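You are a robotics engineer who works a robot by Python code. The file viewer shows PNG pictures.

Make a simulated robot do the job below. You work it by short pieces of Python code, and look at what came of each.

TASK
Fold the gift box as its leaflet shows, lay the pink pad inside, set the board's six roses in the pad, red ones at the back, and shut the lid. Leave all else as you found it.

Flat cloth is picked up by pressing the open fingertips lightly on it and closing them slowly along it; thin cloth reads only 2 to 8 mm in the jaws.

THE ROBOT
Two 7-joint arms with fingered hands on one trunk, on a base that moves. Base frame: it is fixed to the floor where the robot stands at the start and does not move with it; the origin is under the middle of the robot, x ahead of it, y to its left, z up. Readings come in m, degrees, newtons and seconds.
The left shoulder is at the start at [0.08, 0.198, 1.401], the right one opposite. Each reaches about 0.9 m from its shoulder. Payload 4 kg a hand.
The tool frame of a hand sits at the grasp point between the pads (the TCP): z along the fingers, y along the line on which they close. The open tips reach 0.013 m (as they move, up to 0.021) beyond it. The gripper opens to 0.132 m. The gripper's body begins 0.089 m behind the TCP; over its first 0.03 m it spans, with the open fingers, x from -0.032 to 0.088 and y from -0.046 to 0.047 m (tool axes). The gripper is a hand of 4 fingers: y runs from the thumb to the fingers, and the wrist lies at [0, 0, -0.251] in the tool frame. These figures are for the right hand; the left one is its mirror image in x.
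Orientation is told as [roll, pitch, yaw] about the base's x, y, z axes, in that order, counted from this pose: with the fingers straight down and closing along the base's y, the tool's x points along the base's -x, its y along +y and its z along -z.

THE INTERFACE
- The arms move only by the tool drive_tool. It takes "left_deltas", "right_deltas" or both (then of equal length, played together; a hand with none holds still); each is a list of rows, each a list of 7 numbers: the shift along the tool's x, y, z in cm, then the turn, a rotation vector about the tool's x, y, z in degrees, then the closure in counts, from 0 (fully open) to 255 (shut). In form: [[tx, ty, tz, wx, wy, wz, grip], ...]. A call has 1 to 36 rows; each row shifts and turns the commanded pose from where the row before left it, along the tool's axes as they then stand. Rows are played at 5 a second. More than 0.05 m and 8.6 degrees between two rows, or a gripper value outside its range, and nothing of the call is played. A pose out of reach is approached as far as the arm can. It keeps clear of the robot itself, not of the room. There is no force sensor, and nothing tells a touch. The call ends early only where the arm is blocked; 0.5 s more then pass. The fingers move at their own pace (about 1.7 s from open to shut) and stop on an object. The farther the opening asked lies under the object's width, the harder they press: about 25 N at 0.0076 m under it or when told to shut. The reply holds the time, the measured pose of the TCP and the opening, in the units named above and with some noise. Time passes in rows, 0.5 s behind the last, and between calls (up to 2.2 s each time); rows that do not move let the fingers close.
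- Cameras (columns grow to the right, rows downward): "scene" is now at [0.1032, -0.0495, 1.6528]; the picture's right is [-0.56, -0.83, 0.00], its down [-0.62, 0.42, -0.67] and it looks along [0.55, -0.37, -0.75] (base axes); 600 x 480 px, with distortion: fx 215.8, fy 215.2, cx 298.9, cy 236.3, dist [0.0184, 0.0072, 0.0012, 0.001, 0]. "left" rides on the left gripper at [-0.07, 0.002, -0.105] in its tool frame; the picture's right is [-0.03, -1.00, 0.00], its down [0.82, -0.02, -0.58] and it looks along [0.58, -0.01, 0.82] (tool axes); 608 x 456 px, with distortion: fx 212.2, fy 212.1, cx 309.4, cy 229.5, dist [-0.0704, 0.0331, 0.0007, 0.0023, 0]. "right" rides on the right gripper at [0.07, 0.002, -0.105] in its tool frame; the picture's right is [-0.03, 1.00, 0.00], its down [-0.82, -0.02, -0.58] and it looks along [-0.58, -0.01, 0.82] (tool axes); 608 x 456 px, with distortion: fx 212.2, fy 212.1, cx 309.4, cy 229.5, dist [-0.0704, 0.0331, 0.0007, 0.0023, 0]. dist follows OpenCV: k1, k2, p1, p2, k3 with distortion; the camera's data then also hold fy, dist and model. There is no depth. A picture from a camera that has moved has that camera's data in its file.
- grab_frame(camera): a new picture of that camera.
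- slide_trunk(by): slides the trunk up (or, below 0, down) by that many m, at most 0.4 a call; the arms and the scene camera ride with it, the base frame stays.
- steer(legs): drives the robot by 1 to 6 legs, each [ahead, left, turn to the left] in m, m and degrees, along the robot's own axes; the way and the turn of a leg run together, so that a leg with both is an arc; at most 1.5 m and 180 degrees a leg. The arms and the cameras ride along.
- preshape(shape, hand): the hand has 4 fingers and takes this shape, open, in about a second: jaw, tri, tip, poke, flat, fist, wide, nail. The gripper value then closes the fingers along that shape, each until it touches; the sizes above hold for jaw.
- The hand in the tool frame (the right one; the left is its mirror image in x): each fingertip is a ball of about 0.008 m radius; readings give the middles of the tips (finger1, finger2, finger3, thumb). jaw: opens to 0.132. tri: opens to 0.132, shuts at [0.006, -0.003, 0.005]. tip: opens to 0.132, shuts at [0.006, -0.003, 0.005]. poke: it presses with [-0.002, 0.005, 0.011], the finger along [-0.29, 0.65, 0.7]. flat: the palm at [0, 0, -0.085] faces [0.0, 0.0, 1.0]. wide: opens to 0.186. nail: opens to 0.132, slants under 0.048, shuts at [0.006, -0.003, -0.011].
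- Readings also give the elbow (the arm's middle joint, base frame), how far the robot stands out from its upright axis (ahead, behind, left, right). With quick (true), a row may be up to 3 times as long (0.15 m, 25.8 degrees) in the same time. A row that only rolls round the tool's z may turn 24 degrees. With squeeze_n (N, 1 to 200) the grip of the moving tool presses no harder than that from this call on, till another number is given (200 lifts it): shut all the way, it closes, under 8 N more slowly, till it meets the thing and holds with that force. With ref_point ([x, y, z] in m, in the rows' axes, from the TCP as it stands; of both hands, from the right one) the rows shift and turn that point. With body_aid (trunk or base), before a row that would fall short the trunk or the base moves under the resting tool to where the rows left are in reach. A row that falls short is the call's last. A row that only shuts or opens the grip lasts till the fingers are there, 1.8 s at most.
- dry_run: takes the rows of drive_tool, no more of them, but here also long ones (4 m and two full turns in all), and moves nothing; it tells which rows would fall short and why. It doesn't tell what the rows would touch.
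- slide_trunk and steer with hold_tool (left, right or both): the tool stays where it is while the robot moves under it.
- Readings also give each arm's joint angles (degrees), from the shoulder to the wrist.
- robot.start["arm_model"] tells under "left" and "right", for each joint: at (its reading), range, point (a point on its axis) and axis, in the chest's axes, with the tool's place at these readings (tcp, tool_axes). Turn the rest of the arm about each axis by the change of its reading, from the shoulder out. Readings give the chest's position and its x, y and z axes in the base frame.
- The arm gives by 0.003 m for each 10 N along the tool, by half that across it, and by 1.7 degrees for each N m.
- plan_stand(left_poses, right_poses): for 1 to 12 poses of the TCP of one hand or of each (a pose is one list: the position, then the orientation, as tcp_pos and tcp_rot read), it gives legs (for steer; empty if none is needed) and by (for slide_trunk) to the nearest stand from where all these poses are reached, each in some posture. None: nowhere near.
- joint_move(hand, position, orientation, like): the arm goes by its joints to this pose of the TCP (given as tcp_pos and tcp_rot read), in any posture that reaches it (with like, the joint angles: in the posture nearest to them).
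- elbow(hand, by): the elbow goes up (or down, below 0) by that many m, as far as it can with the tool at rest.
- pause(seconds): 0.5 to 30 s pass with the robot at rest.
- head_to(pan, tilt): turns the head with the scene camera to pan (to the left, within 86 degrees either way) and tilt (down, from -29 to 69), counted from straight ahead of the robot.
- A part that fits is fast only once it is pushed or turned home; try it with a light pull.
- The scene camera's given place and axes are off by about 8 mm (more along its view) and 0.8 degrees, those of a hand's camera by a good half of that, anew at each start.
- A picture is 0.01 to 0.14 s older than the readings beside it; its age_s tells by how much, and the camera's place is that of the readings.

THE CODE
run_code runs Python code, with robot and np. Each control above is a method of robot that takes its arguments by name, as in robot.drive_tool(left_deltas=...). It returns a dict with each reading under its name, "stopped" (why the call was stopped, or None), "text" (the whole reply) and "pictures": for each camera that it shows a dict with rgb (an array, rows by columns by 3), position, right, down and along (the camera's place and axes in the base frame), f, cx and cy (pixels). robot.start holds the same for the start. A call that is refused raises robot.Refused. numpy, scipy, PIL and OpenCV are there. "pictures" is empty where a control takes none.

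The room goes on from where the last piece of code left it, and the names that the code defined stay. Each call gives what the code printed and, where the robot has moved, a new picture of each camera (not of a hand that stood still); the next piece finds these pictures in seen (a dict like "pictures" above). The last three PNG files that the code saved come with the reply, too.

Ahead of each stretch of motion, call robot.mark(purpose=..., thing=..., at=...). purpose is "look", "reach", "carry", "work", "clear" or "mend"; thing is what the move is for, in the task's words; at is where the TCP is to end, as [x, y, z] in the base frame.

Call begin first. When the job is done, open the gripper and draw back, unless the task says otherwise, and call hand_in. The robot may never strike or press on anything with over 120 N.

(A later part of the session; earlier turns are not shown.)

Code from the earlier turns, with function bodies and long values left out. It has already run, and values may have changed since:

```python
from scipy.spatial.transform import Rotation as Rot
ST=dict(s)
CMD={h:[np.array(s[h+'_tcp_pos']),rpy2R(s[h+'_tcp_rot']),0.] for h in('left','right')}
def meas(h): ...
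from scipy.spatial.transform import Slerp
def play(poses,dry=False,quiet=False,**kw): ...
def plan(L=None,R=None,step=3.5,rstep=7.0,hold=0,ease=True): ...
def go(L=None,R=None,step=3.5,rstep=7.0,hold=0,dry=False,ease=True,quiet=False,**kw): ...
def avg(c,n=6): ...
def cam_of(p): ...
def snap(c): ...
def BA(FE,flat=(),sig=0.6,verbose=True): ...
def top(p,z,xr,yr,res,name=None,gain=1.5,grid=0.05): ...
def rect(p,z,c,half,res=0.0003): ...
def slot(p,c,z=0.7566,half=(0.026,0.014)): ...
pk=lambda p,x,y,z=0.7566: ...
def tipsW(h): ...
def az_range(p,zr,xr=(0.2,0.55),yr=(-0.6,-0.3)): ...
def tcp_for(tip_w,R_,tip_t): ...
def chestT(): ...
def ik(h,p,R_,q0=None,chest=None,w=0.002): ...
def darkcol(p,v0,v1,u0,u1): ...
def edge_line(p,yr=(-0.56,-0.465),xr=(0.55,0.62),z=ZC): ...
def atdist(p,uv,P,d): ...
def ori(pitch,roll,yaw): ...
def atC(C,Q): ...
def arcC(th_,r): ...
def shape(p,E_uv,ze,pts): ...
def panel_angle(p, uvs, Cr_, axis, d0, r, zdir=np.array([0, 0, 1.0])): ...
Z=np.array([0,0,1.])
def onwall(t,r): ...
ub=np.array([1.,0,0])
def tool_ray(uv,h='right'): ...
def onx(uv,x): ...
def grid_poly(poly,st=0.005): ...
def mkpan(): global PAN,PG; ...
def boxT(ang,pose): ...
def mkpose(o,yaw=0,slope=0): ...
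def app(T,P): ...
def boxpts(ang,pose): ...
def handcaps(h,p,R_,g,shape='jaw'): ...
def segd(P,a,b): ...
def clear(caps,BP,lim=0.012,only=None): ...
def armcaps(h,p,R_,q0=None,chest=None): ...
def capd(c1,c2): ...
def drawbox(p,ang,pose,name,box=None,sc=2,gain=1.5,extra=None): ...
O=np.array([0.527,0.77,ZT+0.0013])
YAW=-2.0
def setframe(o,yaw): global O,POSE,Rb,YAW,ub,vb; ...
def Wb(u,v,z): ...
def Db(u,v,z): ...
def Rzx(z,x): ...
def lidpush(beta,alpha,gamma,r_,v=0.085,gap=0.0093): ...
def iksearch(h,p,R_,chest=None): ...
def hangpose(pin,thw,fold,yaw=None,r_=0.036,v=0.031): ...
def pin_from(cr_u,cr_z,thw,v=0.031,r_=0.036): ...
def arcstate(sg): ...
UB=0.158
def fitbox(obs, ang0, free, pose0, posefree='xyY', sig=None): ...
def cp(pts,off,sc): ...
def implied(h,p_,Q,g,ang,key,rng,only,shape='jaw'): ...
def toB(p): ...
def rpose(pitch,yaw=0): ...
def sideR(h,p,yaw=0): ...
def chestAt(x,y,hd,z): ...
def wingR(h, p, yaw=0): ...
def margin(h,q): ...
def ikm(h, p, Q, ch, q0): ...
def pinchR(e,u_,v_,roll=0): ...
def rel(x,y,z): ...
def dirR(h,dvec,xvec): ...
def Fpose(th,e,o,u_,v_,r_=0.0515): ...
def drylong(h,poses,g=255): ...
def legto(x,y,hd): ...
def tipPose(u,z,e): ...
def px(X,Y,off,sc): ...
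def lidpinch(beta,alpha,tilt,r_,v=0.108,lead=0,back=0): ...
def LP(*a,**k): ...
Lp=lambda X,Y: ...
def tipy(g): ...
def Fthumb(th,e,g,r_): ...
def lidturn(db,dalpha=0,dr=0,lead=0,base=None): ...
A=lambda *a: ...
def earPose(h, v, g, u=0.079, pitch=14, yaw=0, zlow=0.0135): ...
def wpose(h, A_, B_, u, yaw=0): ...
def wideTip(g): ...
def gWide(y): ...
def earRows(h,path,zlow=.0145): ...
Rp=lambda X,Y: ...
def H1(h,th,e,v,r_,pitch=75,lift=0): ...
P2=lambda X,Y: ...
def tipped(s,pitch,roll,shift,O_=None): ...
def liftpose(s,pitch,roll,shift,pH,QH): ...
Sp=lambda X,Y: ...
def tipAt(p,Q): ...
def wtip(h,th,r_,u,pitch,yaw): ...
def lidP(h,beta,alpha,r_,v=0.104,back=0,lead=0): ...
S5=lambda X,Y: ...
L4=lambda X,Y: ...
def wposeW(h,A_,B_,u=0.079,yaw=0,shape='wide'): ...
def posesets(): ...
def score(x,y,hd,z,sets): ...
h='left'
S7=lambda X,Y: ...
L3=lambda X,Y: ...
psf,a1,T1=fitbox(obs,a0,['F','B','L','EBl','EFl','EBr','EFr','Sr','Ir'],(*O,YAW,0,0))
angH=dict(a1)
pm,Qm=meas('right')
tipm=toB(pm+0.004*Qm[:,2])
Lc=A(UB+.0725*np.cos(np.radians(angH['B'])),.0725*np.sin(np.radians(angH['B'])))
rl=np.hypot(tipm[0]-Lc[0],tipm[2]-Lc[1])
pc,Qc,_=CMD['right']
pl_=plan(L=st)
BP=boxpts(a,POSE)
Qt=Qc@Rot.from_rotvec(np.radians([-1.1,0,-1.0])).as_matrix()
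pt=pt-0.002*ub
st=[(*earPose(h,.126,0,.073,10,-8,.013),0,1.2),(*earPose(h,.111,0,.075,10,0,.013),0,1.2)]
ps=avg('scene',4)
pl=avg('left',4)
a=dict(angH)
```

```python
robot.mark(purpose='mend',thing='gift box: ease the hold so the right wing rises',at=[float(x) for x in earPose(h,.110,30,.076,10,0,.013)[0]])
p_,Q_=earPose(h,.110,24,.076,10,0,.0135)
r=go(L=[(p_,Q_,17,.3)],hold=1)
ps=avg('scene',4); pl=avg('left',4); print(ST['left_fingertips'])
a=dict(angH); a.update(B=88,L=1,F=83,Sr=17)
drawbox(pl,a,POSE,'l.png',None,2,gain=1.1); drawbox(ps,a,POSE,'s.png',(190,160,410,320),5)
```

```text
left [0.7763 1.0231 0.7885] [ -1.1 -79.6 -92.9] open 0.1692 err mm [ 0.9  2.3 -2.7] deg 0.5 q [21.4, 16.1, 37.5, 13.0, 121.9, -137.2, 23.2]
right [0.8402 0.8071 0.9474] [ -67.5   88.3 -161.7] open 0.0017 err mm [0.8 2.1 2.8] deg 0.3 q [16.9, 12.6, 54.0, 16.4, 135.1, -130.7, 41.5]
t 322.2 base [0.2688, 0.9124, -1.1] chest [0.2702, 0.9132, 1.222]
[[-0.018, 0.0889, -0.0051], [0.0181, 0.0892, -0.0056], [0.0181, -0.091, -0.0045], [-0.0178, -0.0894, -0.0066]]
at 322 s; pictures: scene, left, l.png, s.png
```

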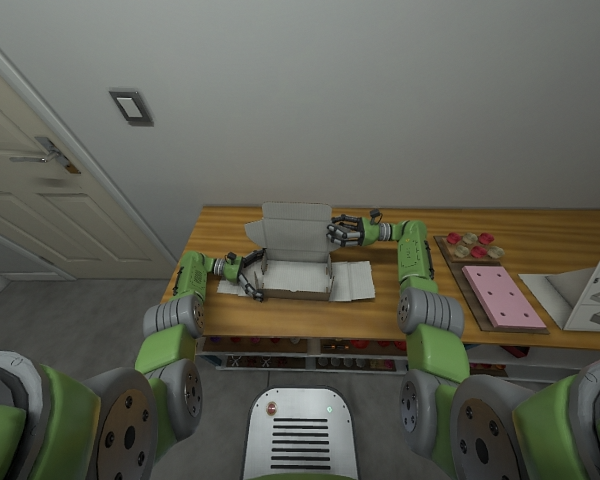

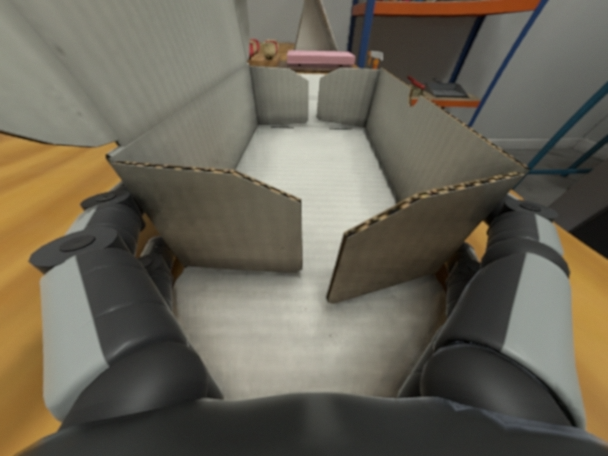

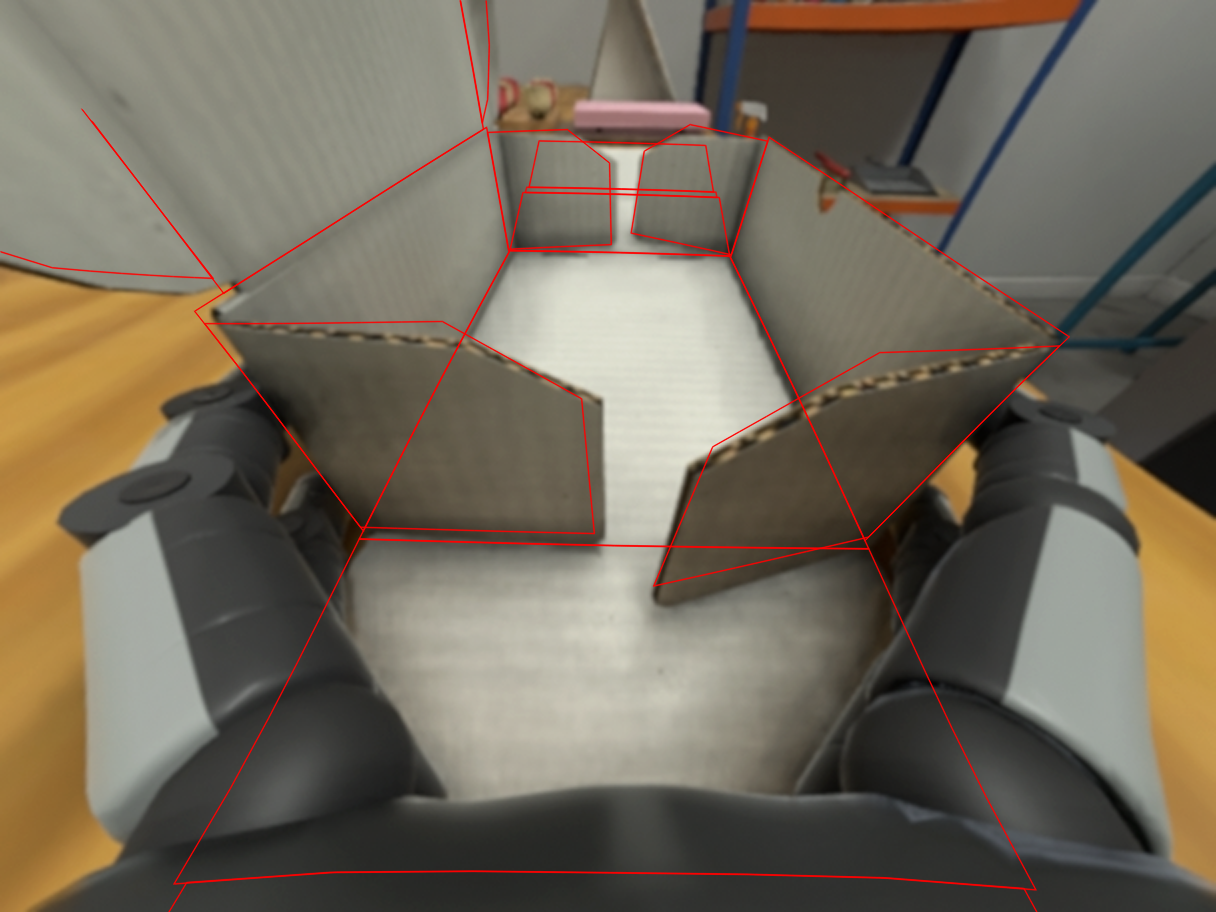

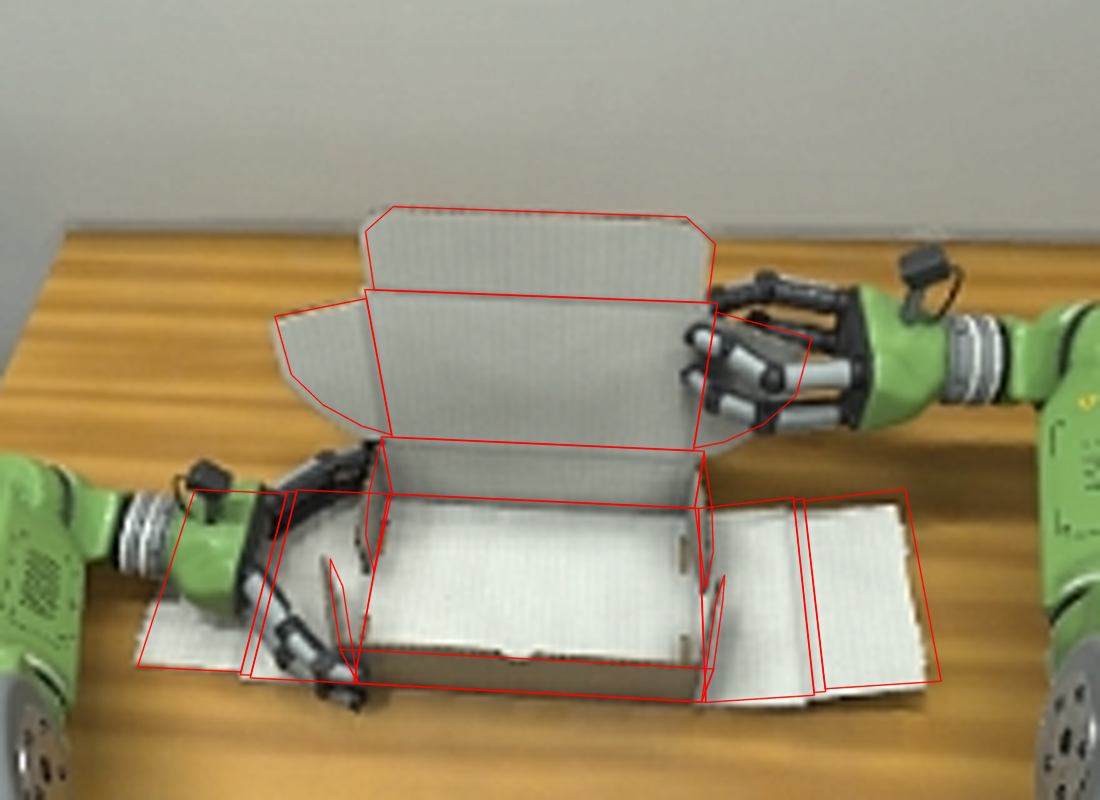

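```python
S5=lambda X,Y:px(X,Y,(190,160),5)
obs=[(pl,'base',(0.158,-0.119),P2(512,251)),(pl,'base',(0,-0.119),P2(730,256)),(pl,'B',(0.2305,-0.119),P2(497,128)),(pl,'B',(0.2305,0.119),P2(213,313)),(pl,'F',(-0.072,-0.119),P2(765,138)),(pl,'F',(-0.072,0.119),P2(1060,342)),
(pl,'EBl',(0.21,0.192),P2(601,403)),(pl,'EBl',(0.16,0.192),P2(602,545)),(pl,'EFl',(-0.052,0.192),P2(690,470)),(pl,'EFl',(-0.002,0.192),P2(657,604)),(pl,'base',(0.121,-0.116),P2(565,254)),(pl,'base',(0.038,-0.116),P2(681,257)),
(ps,'base',(0.121,-0.116),S5(683,554)),(ps,'Ir',(0.152,-0.276),S5(896,505)),(ps,'Ir',(0.007,-0.276),S5(926,688)),(ps,'Sr',(0,-0.195),S5(808,706)),(ps,'Sr',(0.158,-0.195),S5(788,507)),(ps,'L',(0.3835,0.111),S5(362,291)),(ps,'Dl',(0.3555,0.174),S5(270,317)),(ps,'Il',(0.007,0.276),S5(135,662)),(ps,'F',(0,-0.119),S5(697,703)),(ps,'F',(-0.072,-0.119),S5(700,664))]
a0=dict(angH); a0.update(F=86,B=90,L=0,Sr=14,Ir=0)
psf,a1,T1=fitbox(obs,a0,['F','B','L','EBl','EFl','Sr','Ir'],(*O,YAW,0,0))
setframe((psf[0],psf[1],0.7611),psf[3]); angH=dict(a1)
TT=boxT(a1,POSE); print('wing end',toB(app(TT['Ir'],A(.079,-.276,0))).round(4))
def jawpose(h,low,y,pitch,u,yaw=0):
    # low: (d,z) of the lower/outer tips; y: half gap
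    a=np.radians(pitch); B_=(low[0]+2*y*np.sin(a),low[1]+2*y*np.cos(a)); return wposeW(h,low,B_,u,yaw)
h='right'; BP=boxpts(angH,POSE); p,Q,g=CMD[h]
pre=jawpose(h,(-.178,.02),.0375,15,.05,12); ins=jawpose(h,(-.134,.017),.0375,15,.058,12)
Qm=Slerp([0,1],Rot.from_matrix([Q,pre[1]]))(0.6).as_matrix()
W=[(p+.002*Z,Q,205),(p-.03*Q[:,2]+.002*Z+.006*ub,Q,185),(p-.10*Q[:,2]+.008*ub,Q,180),(Wb(.09,-.285,.13),Qm,175),pre]
pl_=plan(R=W)
for p_,Q_,g_ in pl_[h]+[ins]: print(toB(p_).round(3),round(g_),clear(handcaps(h,p_,Q_,g_,'wide'),BP))
play(pl_,dry=True); print(drylong(h,[w[:2] for w in W+[ins]]))
```

```text
pose [ 0.6892  0.9265  0.7611 -4.5509  0.      0.    ] {'F': 87.7, 'B': 89.6, 'L': -2.2, 'EBl': 89.7, 'EFl': 73.3, 'Sr': 3.2, 'Ir': 21.7} res [0.3 2.9 0.5 2.2 0.9 0.1 2.  3.5 0.9 2.2 0.4 0.9 0.6 0.4 0.7 0.5 0.7 0.2 0.1 0.3 0.2 1. ]
wing end [ 0.079  -0.269   0.0354]
[ 0.159 -0.109  0.184] 234 {'L': (1.7, '+f3'), 'Dr': (3.0, '+f3')}
[ 0.161 -0.117  0.186] 200 {}
[ 0.166 -0.15   0.185] 184 {}
[ 0.167 -0.183  0.185] 182 {}
[ 0.166 -0.211  0.183] 180 {}
[ 0.156 -0.22   0.176] 179 {}
[ 0.147 -0.23   0.169] 179 {}
[ 0.137 -0.239  0.163] 178 {}
[ 0.128 -0.248  0.156] 177 {}
[ 0.118 -0.257  0.15 ] 177 {}
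[ 0.109 -0.267  0.143] 176 {}
[ 0.099 -0.276  0.136] 176 {}
[ 0.09  -0.285  0.13 ] 175 {}
[ 0.082 -0.287  0.116] 174 {}
[ 0.075 -0.289  0.103] 174 {}
[ 0.067 -0.291  0.09 ] 173 {}
[ 0.06  -0.292  0.077] 172 {}
[ 0.052 -0.294  0.063] 172 {}
[ 0.049 -0.295  0.058] 171 {'bench': (10.7, '+t2')}
[ 0.057 -0.251  0.055] 171 {'Ir': (2.5, '+t3'), 'bench': (7.7, '+t2')}
every row is in reach
right fingertips at the last pose, as now bent (base frame): [[0.7, 0.639, 0.829], [0.735, 0.628, 0.828], [0.734, 0.625, 0.816], [0.7, 0.636, 0.818]]
every row is in reach
at 322 s; pictures: scene
```

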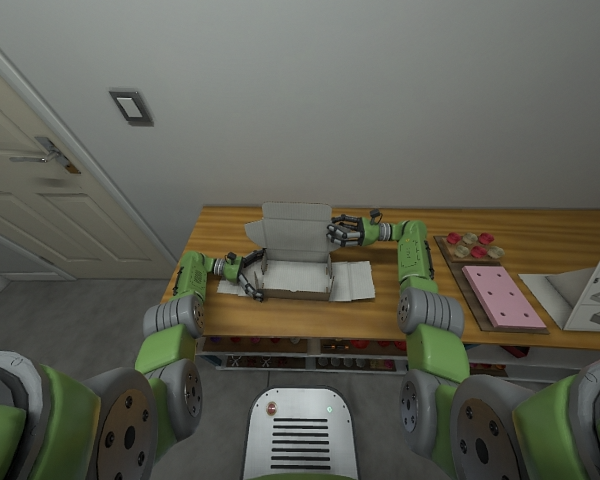

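```python
robot.mark(purpose='reach',thing='gift box: right side wall',at=[float(x) for x in pre[0]])
r=go(R=W,rstep=8)
ps=avg('scene',4); pl=avg('left',4); pr=avg('right',4); print(ST['right_fingertips'])
a=dict(angH); a.update(Sr=12,Ir=2)
drawbox(pl,a,POSE,'l.png',None,2,gain=1.1); drawbox(ps,a,POSE,'s.png',(190,160,410,320),5); drawbox(pr,a,POSE,'r.png',None,2,gain=1.4)
```

```text
left [0.7753 1.0222 0.7912] [ -1.1 -79.6 -93. ] open 0.1704 err mm [-0.1  1.4 -0. ] deg 0.5 q [21.4, 17.4, 33.5, 15.8, 122.0, -137.2, 23.3]
right [0.7164 0.6298 0.8235] [ 74.5  -0.1 -16.9] open 0.0602 err mm [1.7 1.3 4.9] deg 0.6 q [45.0, -2.5, 50.3, 33.2, 133.8, -154.4, -42.7]
t 327.0 base [0.2688, 0.9124, -1.1] chest [0.2689, 0.9117, 1.2274]
[[0.0173, 0.0385, 0.005], [-0.0189, 0.0374, 0.0052], [-0.0177, -0.0373, 0.0046], [0.0181, -0.0379, 0.0047]]
at 327 s; pictures: scene, right, l.png, s.png, r.png
```

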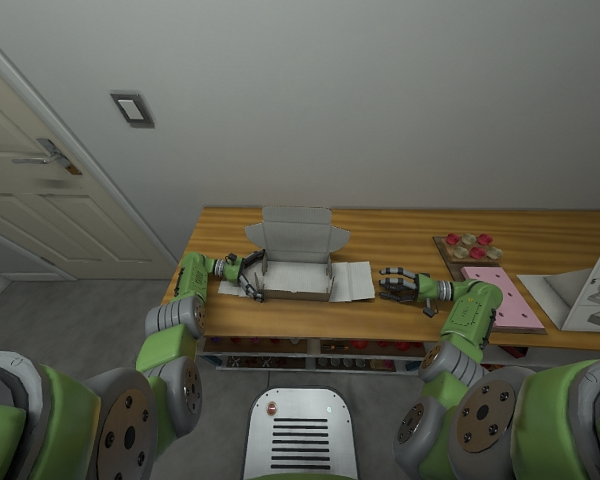

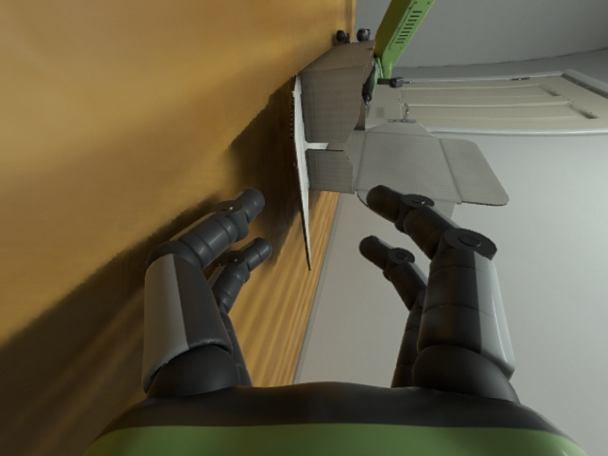

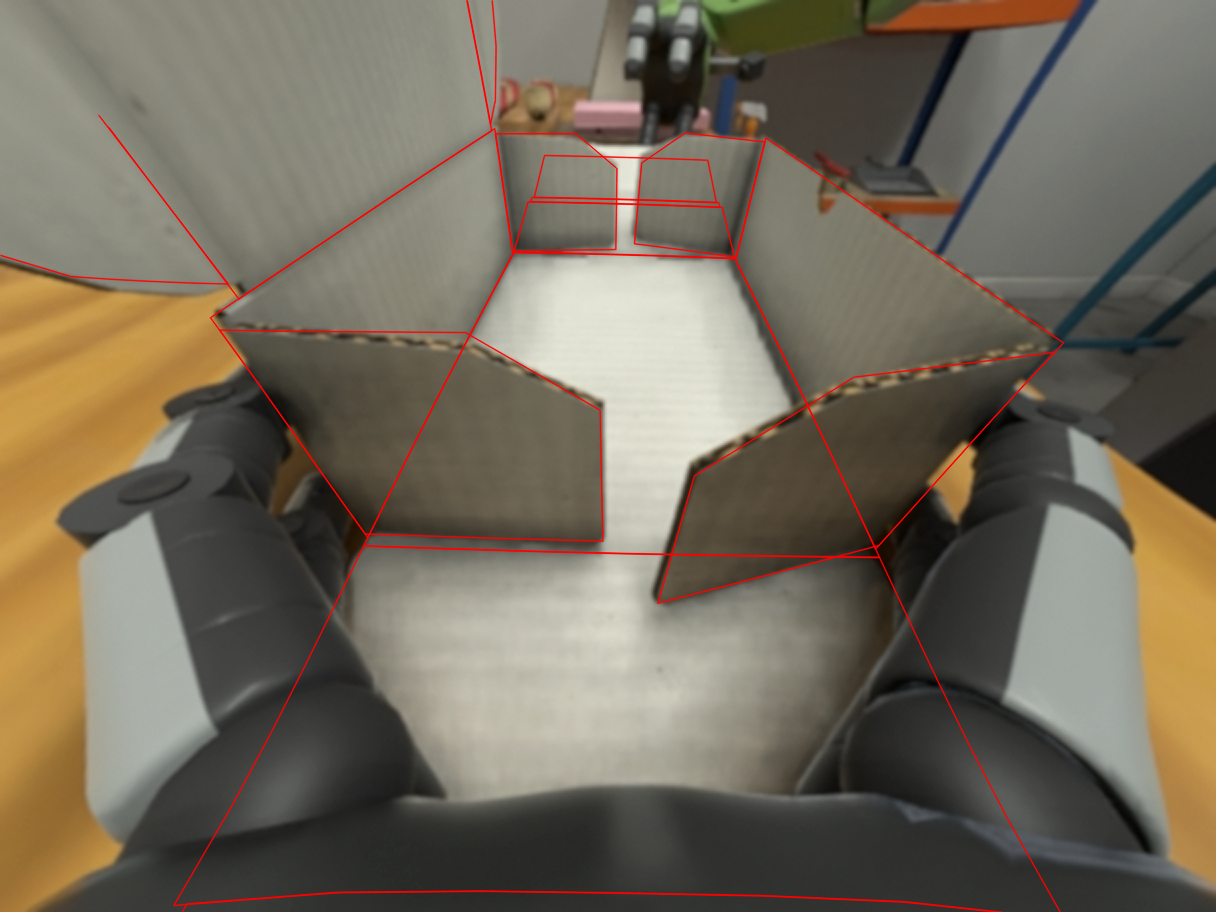

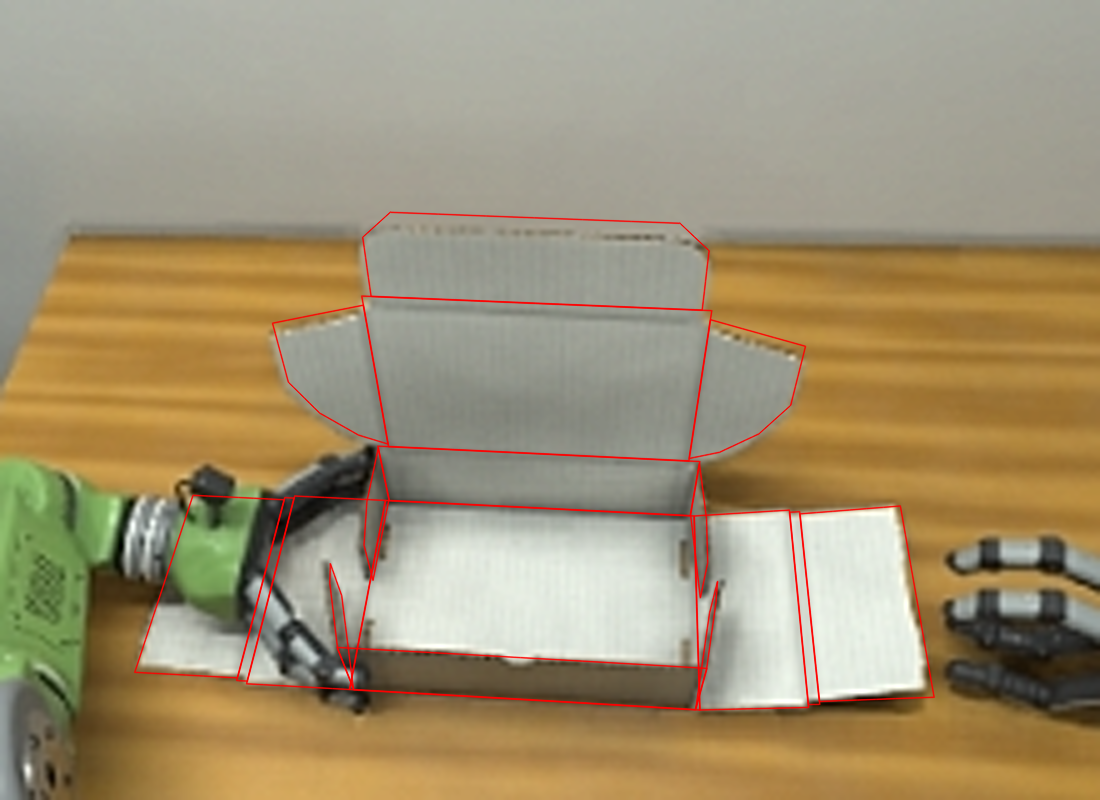

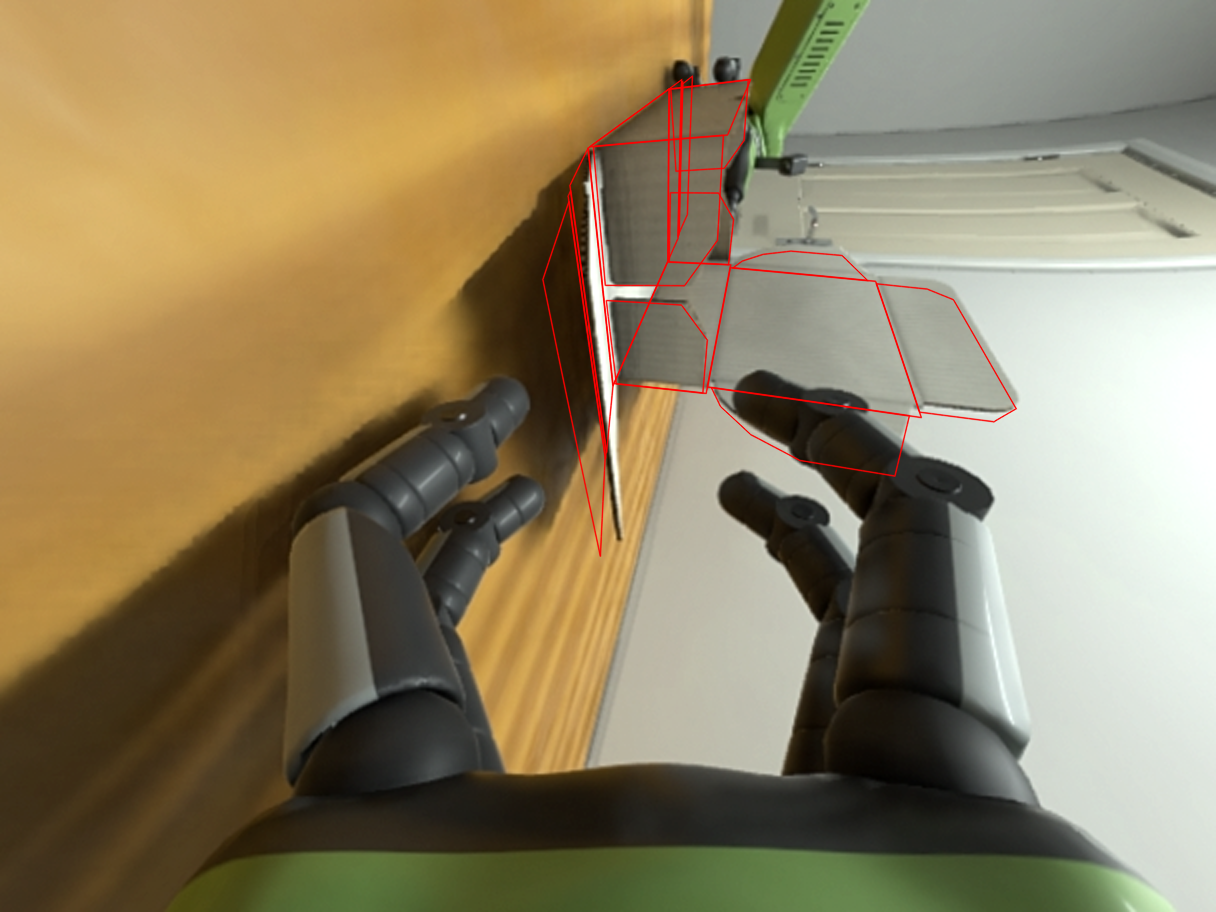

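```python
CMD['right'][0]=CMD['right'][0]+A(0.001,0.001,0.004)
def arc(h,th,r_,y,pitch,u,yaw): 
    a=np.radians(th); return jawpose(h,(-r_*np.cos(a),r_*np.sin(a)),y,pitch,u,yaw)
ins=jawpose(h,(-.134,.019),.0375,15,.058,12)
W=[ins]+[(*arc(h,th,rr,.0375,pt_,u_,yw),2.0) for th,rr,pt_,u_,yw in((20,.135,14,.062,10),(35,.135,11,.066,8),(50,.134,7,.071,5),(65,.132,3,.076,2),(77,.128,-1,.079,0))]
robot.mark(purpose='work',thing='gift box: right side wall',at=[float(x) for x in W[-1][0]])
print(drylong(h,[w[:2] for w in W]))
r=go(R=W)
ps=avg('scene',4); pl=avg('left',4); pr=avg('right',4)
a=dict(angH); a.update(Sr=78,Ir=10,EFr=86,EBr=88,L=2)
drawbox(pl,a,POSE,'l.png',None,2,gain=1.1); drawbox(ps,a,POSE,'s.png',(190,160,410,320),5); drawbox(pr,a,POSE,'r.png',None,2,gain=1.4)
```

```text
every row is in reach
left [0.7756 1.0225 0.7911] [ -1.  -79.6 -92.8] open 0.1705 err mm [ 0.2  1.7 -0.1] deg 0.7 q [21.5, 17.1, 33.7, 15.9, 122.0, -137.1, 23.3]
right [0.7568 0.764  0.9211] [90.6  0.  -5. ] open 0.0599 err mm [ 1.2 -0.2 -2.1] deg 0.6 q [25.8, -5.6, 56.7, 33.9, 147.9, -146.9, -35.9]
t 329.4 base [0.2688, 0.9124, -1.1] chest [0.2694, 0.9119, 1.2274]
at 329 s; pictures: scene, right, l.png, s.png, r.png
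```

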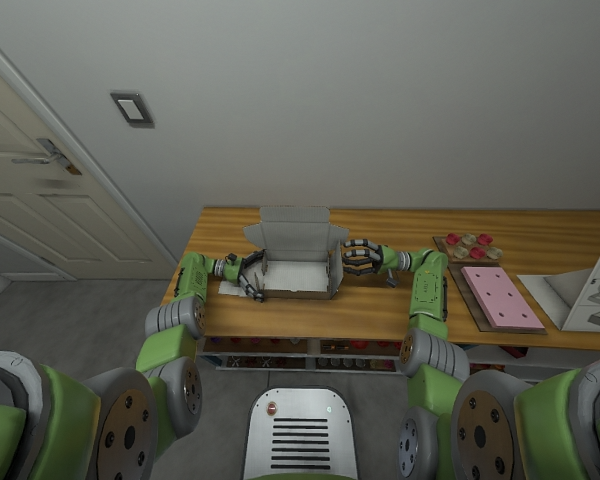

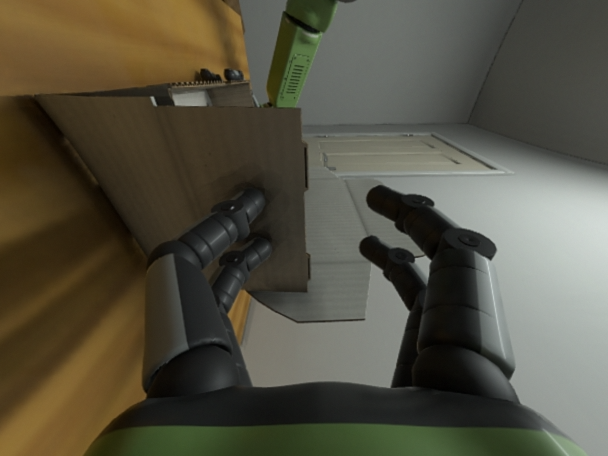

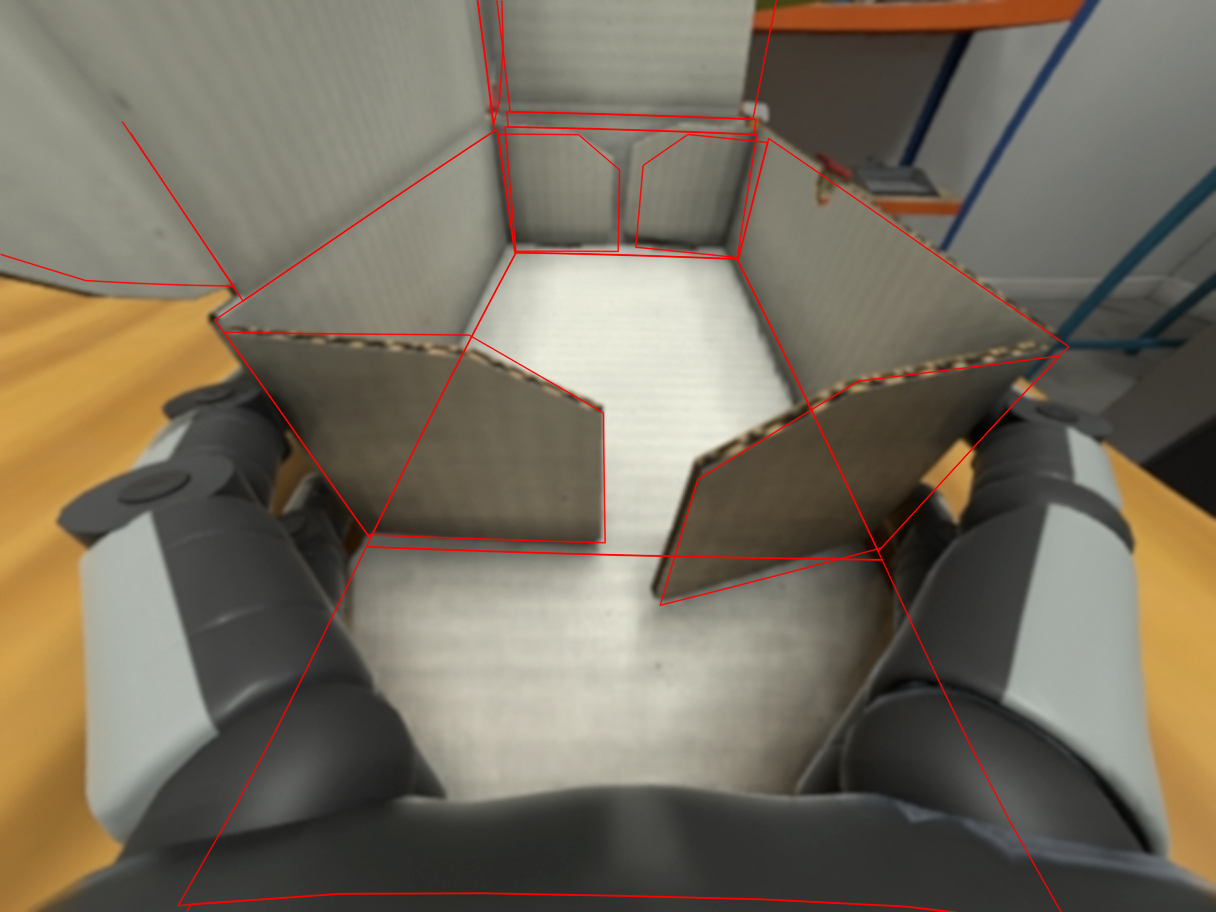

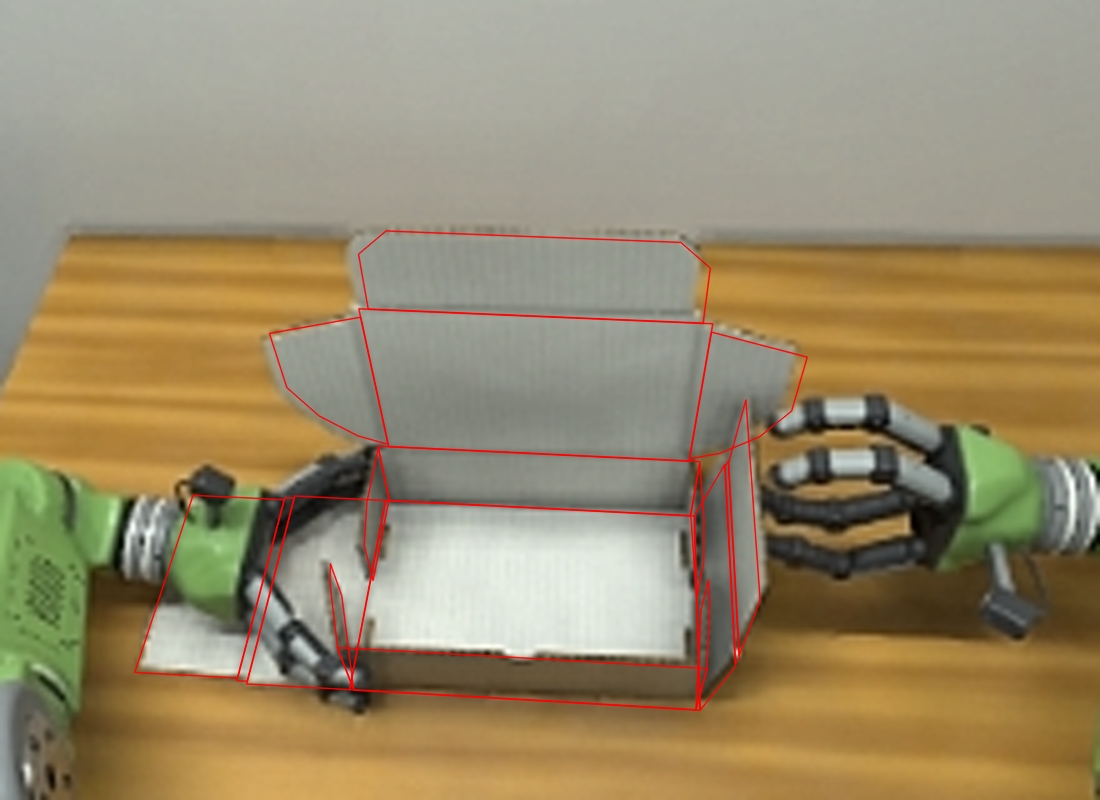

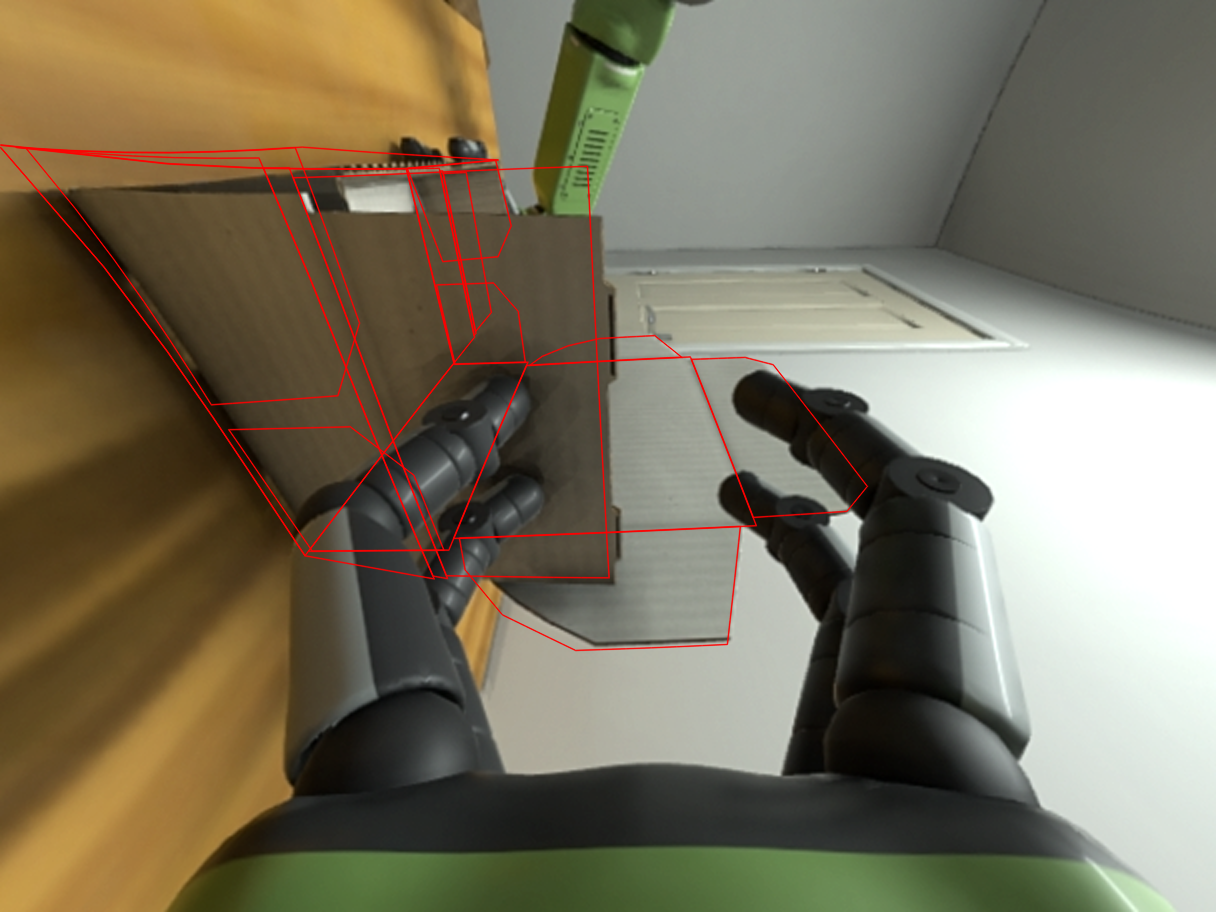

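```python
obs=[(pl,'base',(0.158,-0.119),P2(512,245)),(pl,'base',(0,-0.119),P2(728,249)),(pl,'B',(0.2305,0.119),P2(211,318)),(pl,'F',(-0.072,-0.119),P2(762,128)),(pl,'F',(-0.072,0.119),P2(1060,341)),
(pl,'EBl',(0.21,0.192),P2(602,407)),(pl,'EBl',(0.16,0.192),P2(602,542)),(pl,'EFl',(-0.052,0.192),P2(695,465)),(pl,'EFl',(-0.002,0.192),P2(655,597)),(pl,'base',(0.121,-0.116),P2(560,246)),(pl,'base',(0.038,-0.116),P2(675,247)),
(pr,'Sr',(0,-0.122,-.001),P2(70,191)),(pr,'Sr',(0,-0.195,-.001),P2(300,192)),(pr,'Ir',(0.007,-0.276,-.001),P2(601,216)),(pr,'Ir',(0.152,-0.276,-.001),P2(614,583)),(pr,'Dr',(0.3555,-0.174),P2(730,641)),(pr,'F',(-0.072,0.119),P2(497,160)),(pr,'F',(-0.072,-0.119),P2(338,177)),
(ps,'base',(0.121,-0.116),S5(683,550)),(ps,'L',(0.3835,0.111),S5(352,311)),(ps,'Dl',(0.3555,0.174),S5(263,336)),(ps,'Dr',(0.3555,-0.174),S5(798,347)),(ps,'Il',(0.007,0.276),S5(135,668))]
a0=dict(a)
psf,a1,T1=fitbox(obs,a0,['F','B','L','EBl','EFl','Sr','Ir','Sl'],(*O,YAW,0,0),posefree='xyzYSR')
print('corners',[toB(app(T1,A(u_,v_,0))).round(4) for u_,v_ in((0,-.122),(.158,-.122),(0,.122),(.158,.122))])
drawbox(pr,a1,T1,'r.png',None,2,gain=1.6)
```

```text
pose [ 0.6937  0.9245  0.7639 -3.1649 -0.2033 -0.895 ] {'F': 86.8, 'B': 91.7, 'L': -1.3, 'EBl': 91.6, 'EFl': 73.9, 'Sr': 80.5, 'Ir': 2.5, 'Sl': 1.9} res [ 5.   0.8  1.2  1.9  1.3  1.8  2.9  1.1  0.8  2.6  1.7 13.   1.1  4.4  3.9  3.5  1.1  4.7  0.8  0.6  0.3  0.6  0. ]
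corners [array([ 0.0076, -0.1236,  0.0048]), array([ 0.1656, -0.1198,  0.0053]), array([0.0017, 0.1203, 0.0009]), array([0.1597, 0.1241, 0.0015])]
at 329 s; pictures: r.png
```

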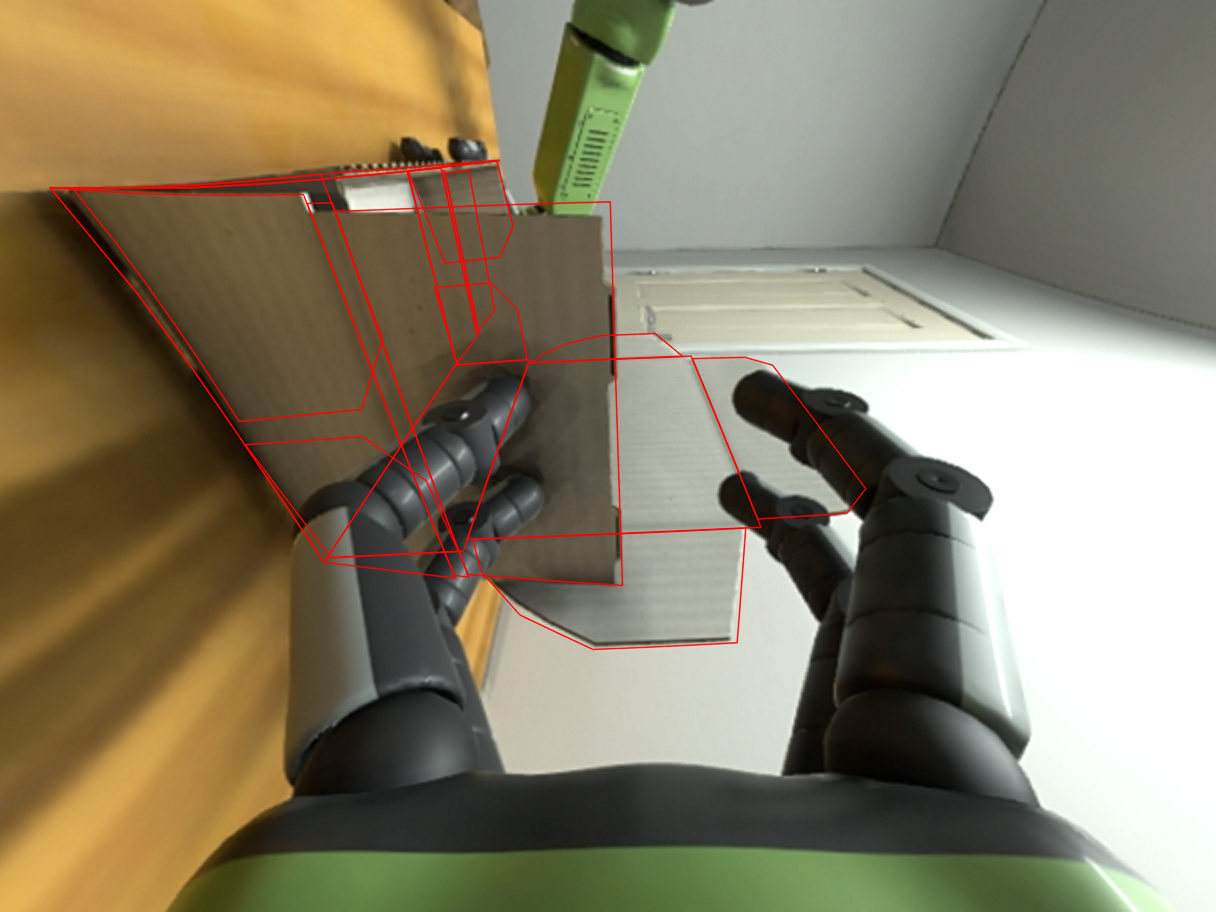

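```python
setframe((psf[0],psf[1],0.7611),psf[3]); angH=dict(a1); angH['Sl']=0
CMD['right'][0]=CMD['right'][0]+A(0,0,-0.001)
W=[(*jawpose(h,(d_,z_),.0375,pt_,.079,0),1.6) for d_,z_,pt_ in((-.023,.110,-4),(-.017,.090,-6),(-.013,.072,-4),(-.0095,.055,0))]
robot.mark(purpose='work',thing='gift box: right side wall',at=[float(x) for x in W[-1][0]])
print(drylong(h,[w[:2] for w in W]))
r=go(R=W)
ps=avg('scene',4); pl=avg('left',4); pr=avg('right',4)
a=dict(angH); a.update(Sr=90,Ir=0,EFr=90,EBr=90)
drawbox(pl,a,POSE,'l.png',None,2,gain=1.1); drawbox(ps,a,POSE,'s.png',(190,160,410,320),5); drawbox(pr,a,POSE,'r.png',None,2,gain=1.6)
```

```text
every row is in reach
left [0.7754 1.0226 0.7911] [ -1.2 -79.8 -92.9] open 0.172 err mm [-0.   1.8 -0.1] deg 0.4 q [21.5, 17.2, 33.6, 15.9, 122.0, -137.1, 23.3]
right [0.7665 0.7822 0.8526] [90.   0.  -3.2] open 0.0602 err mm [ 1.4 -1.6 -1. ] deg 0.0 q [22.7, 5.3, 41.0, 28.2, 139.8, -142.2, -51.2]
t 331.1 base [0.2688, 0.9124, -1.1] chest [0.2694, 0.912, 1.2274]
at 331 s; pictures: scene, right, l.png, s.png, r.png
```

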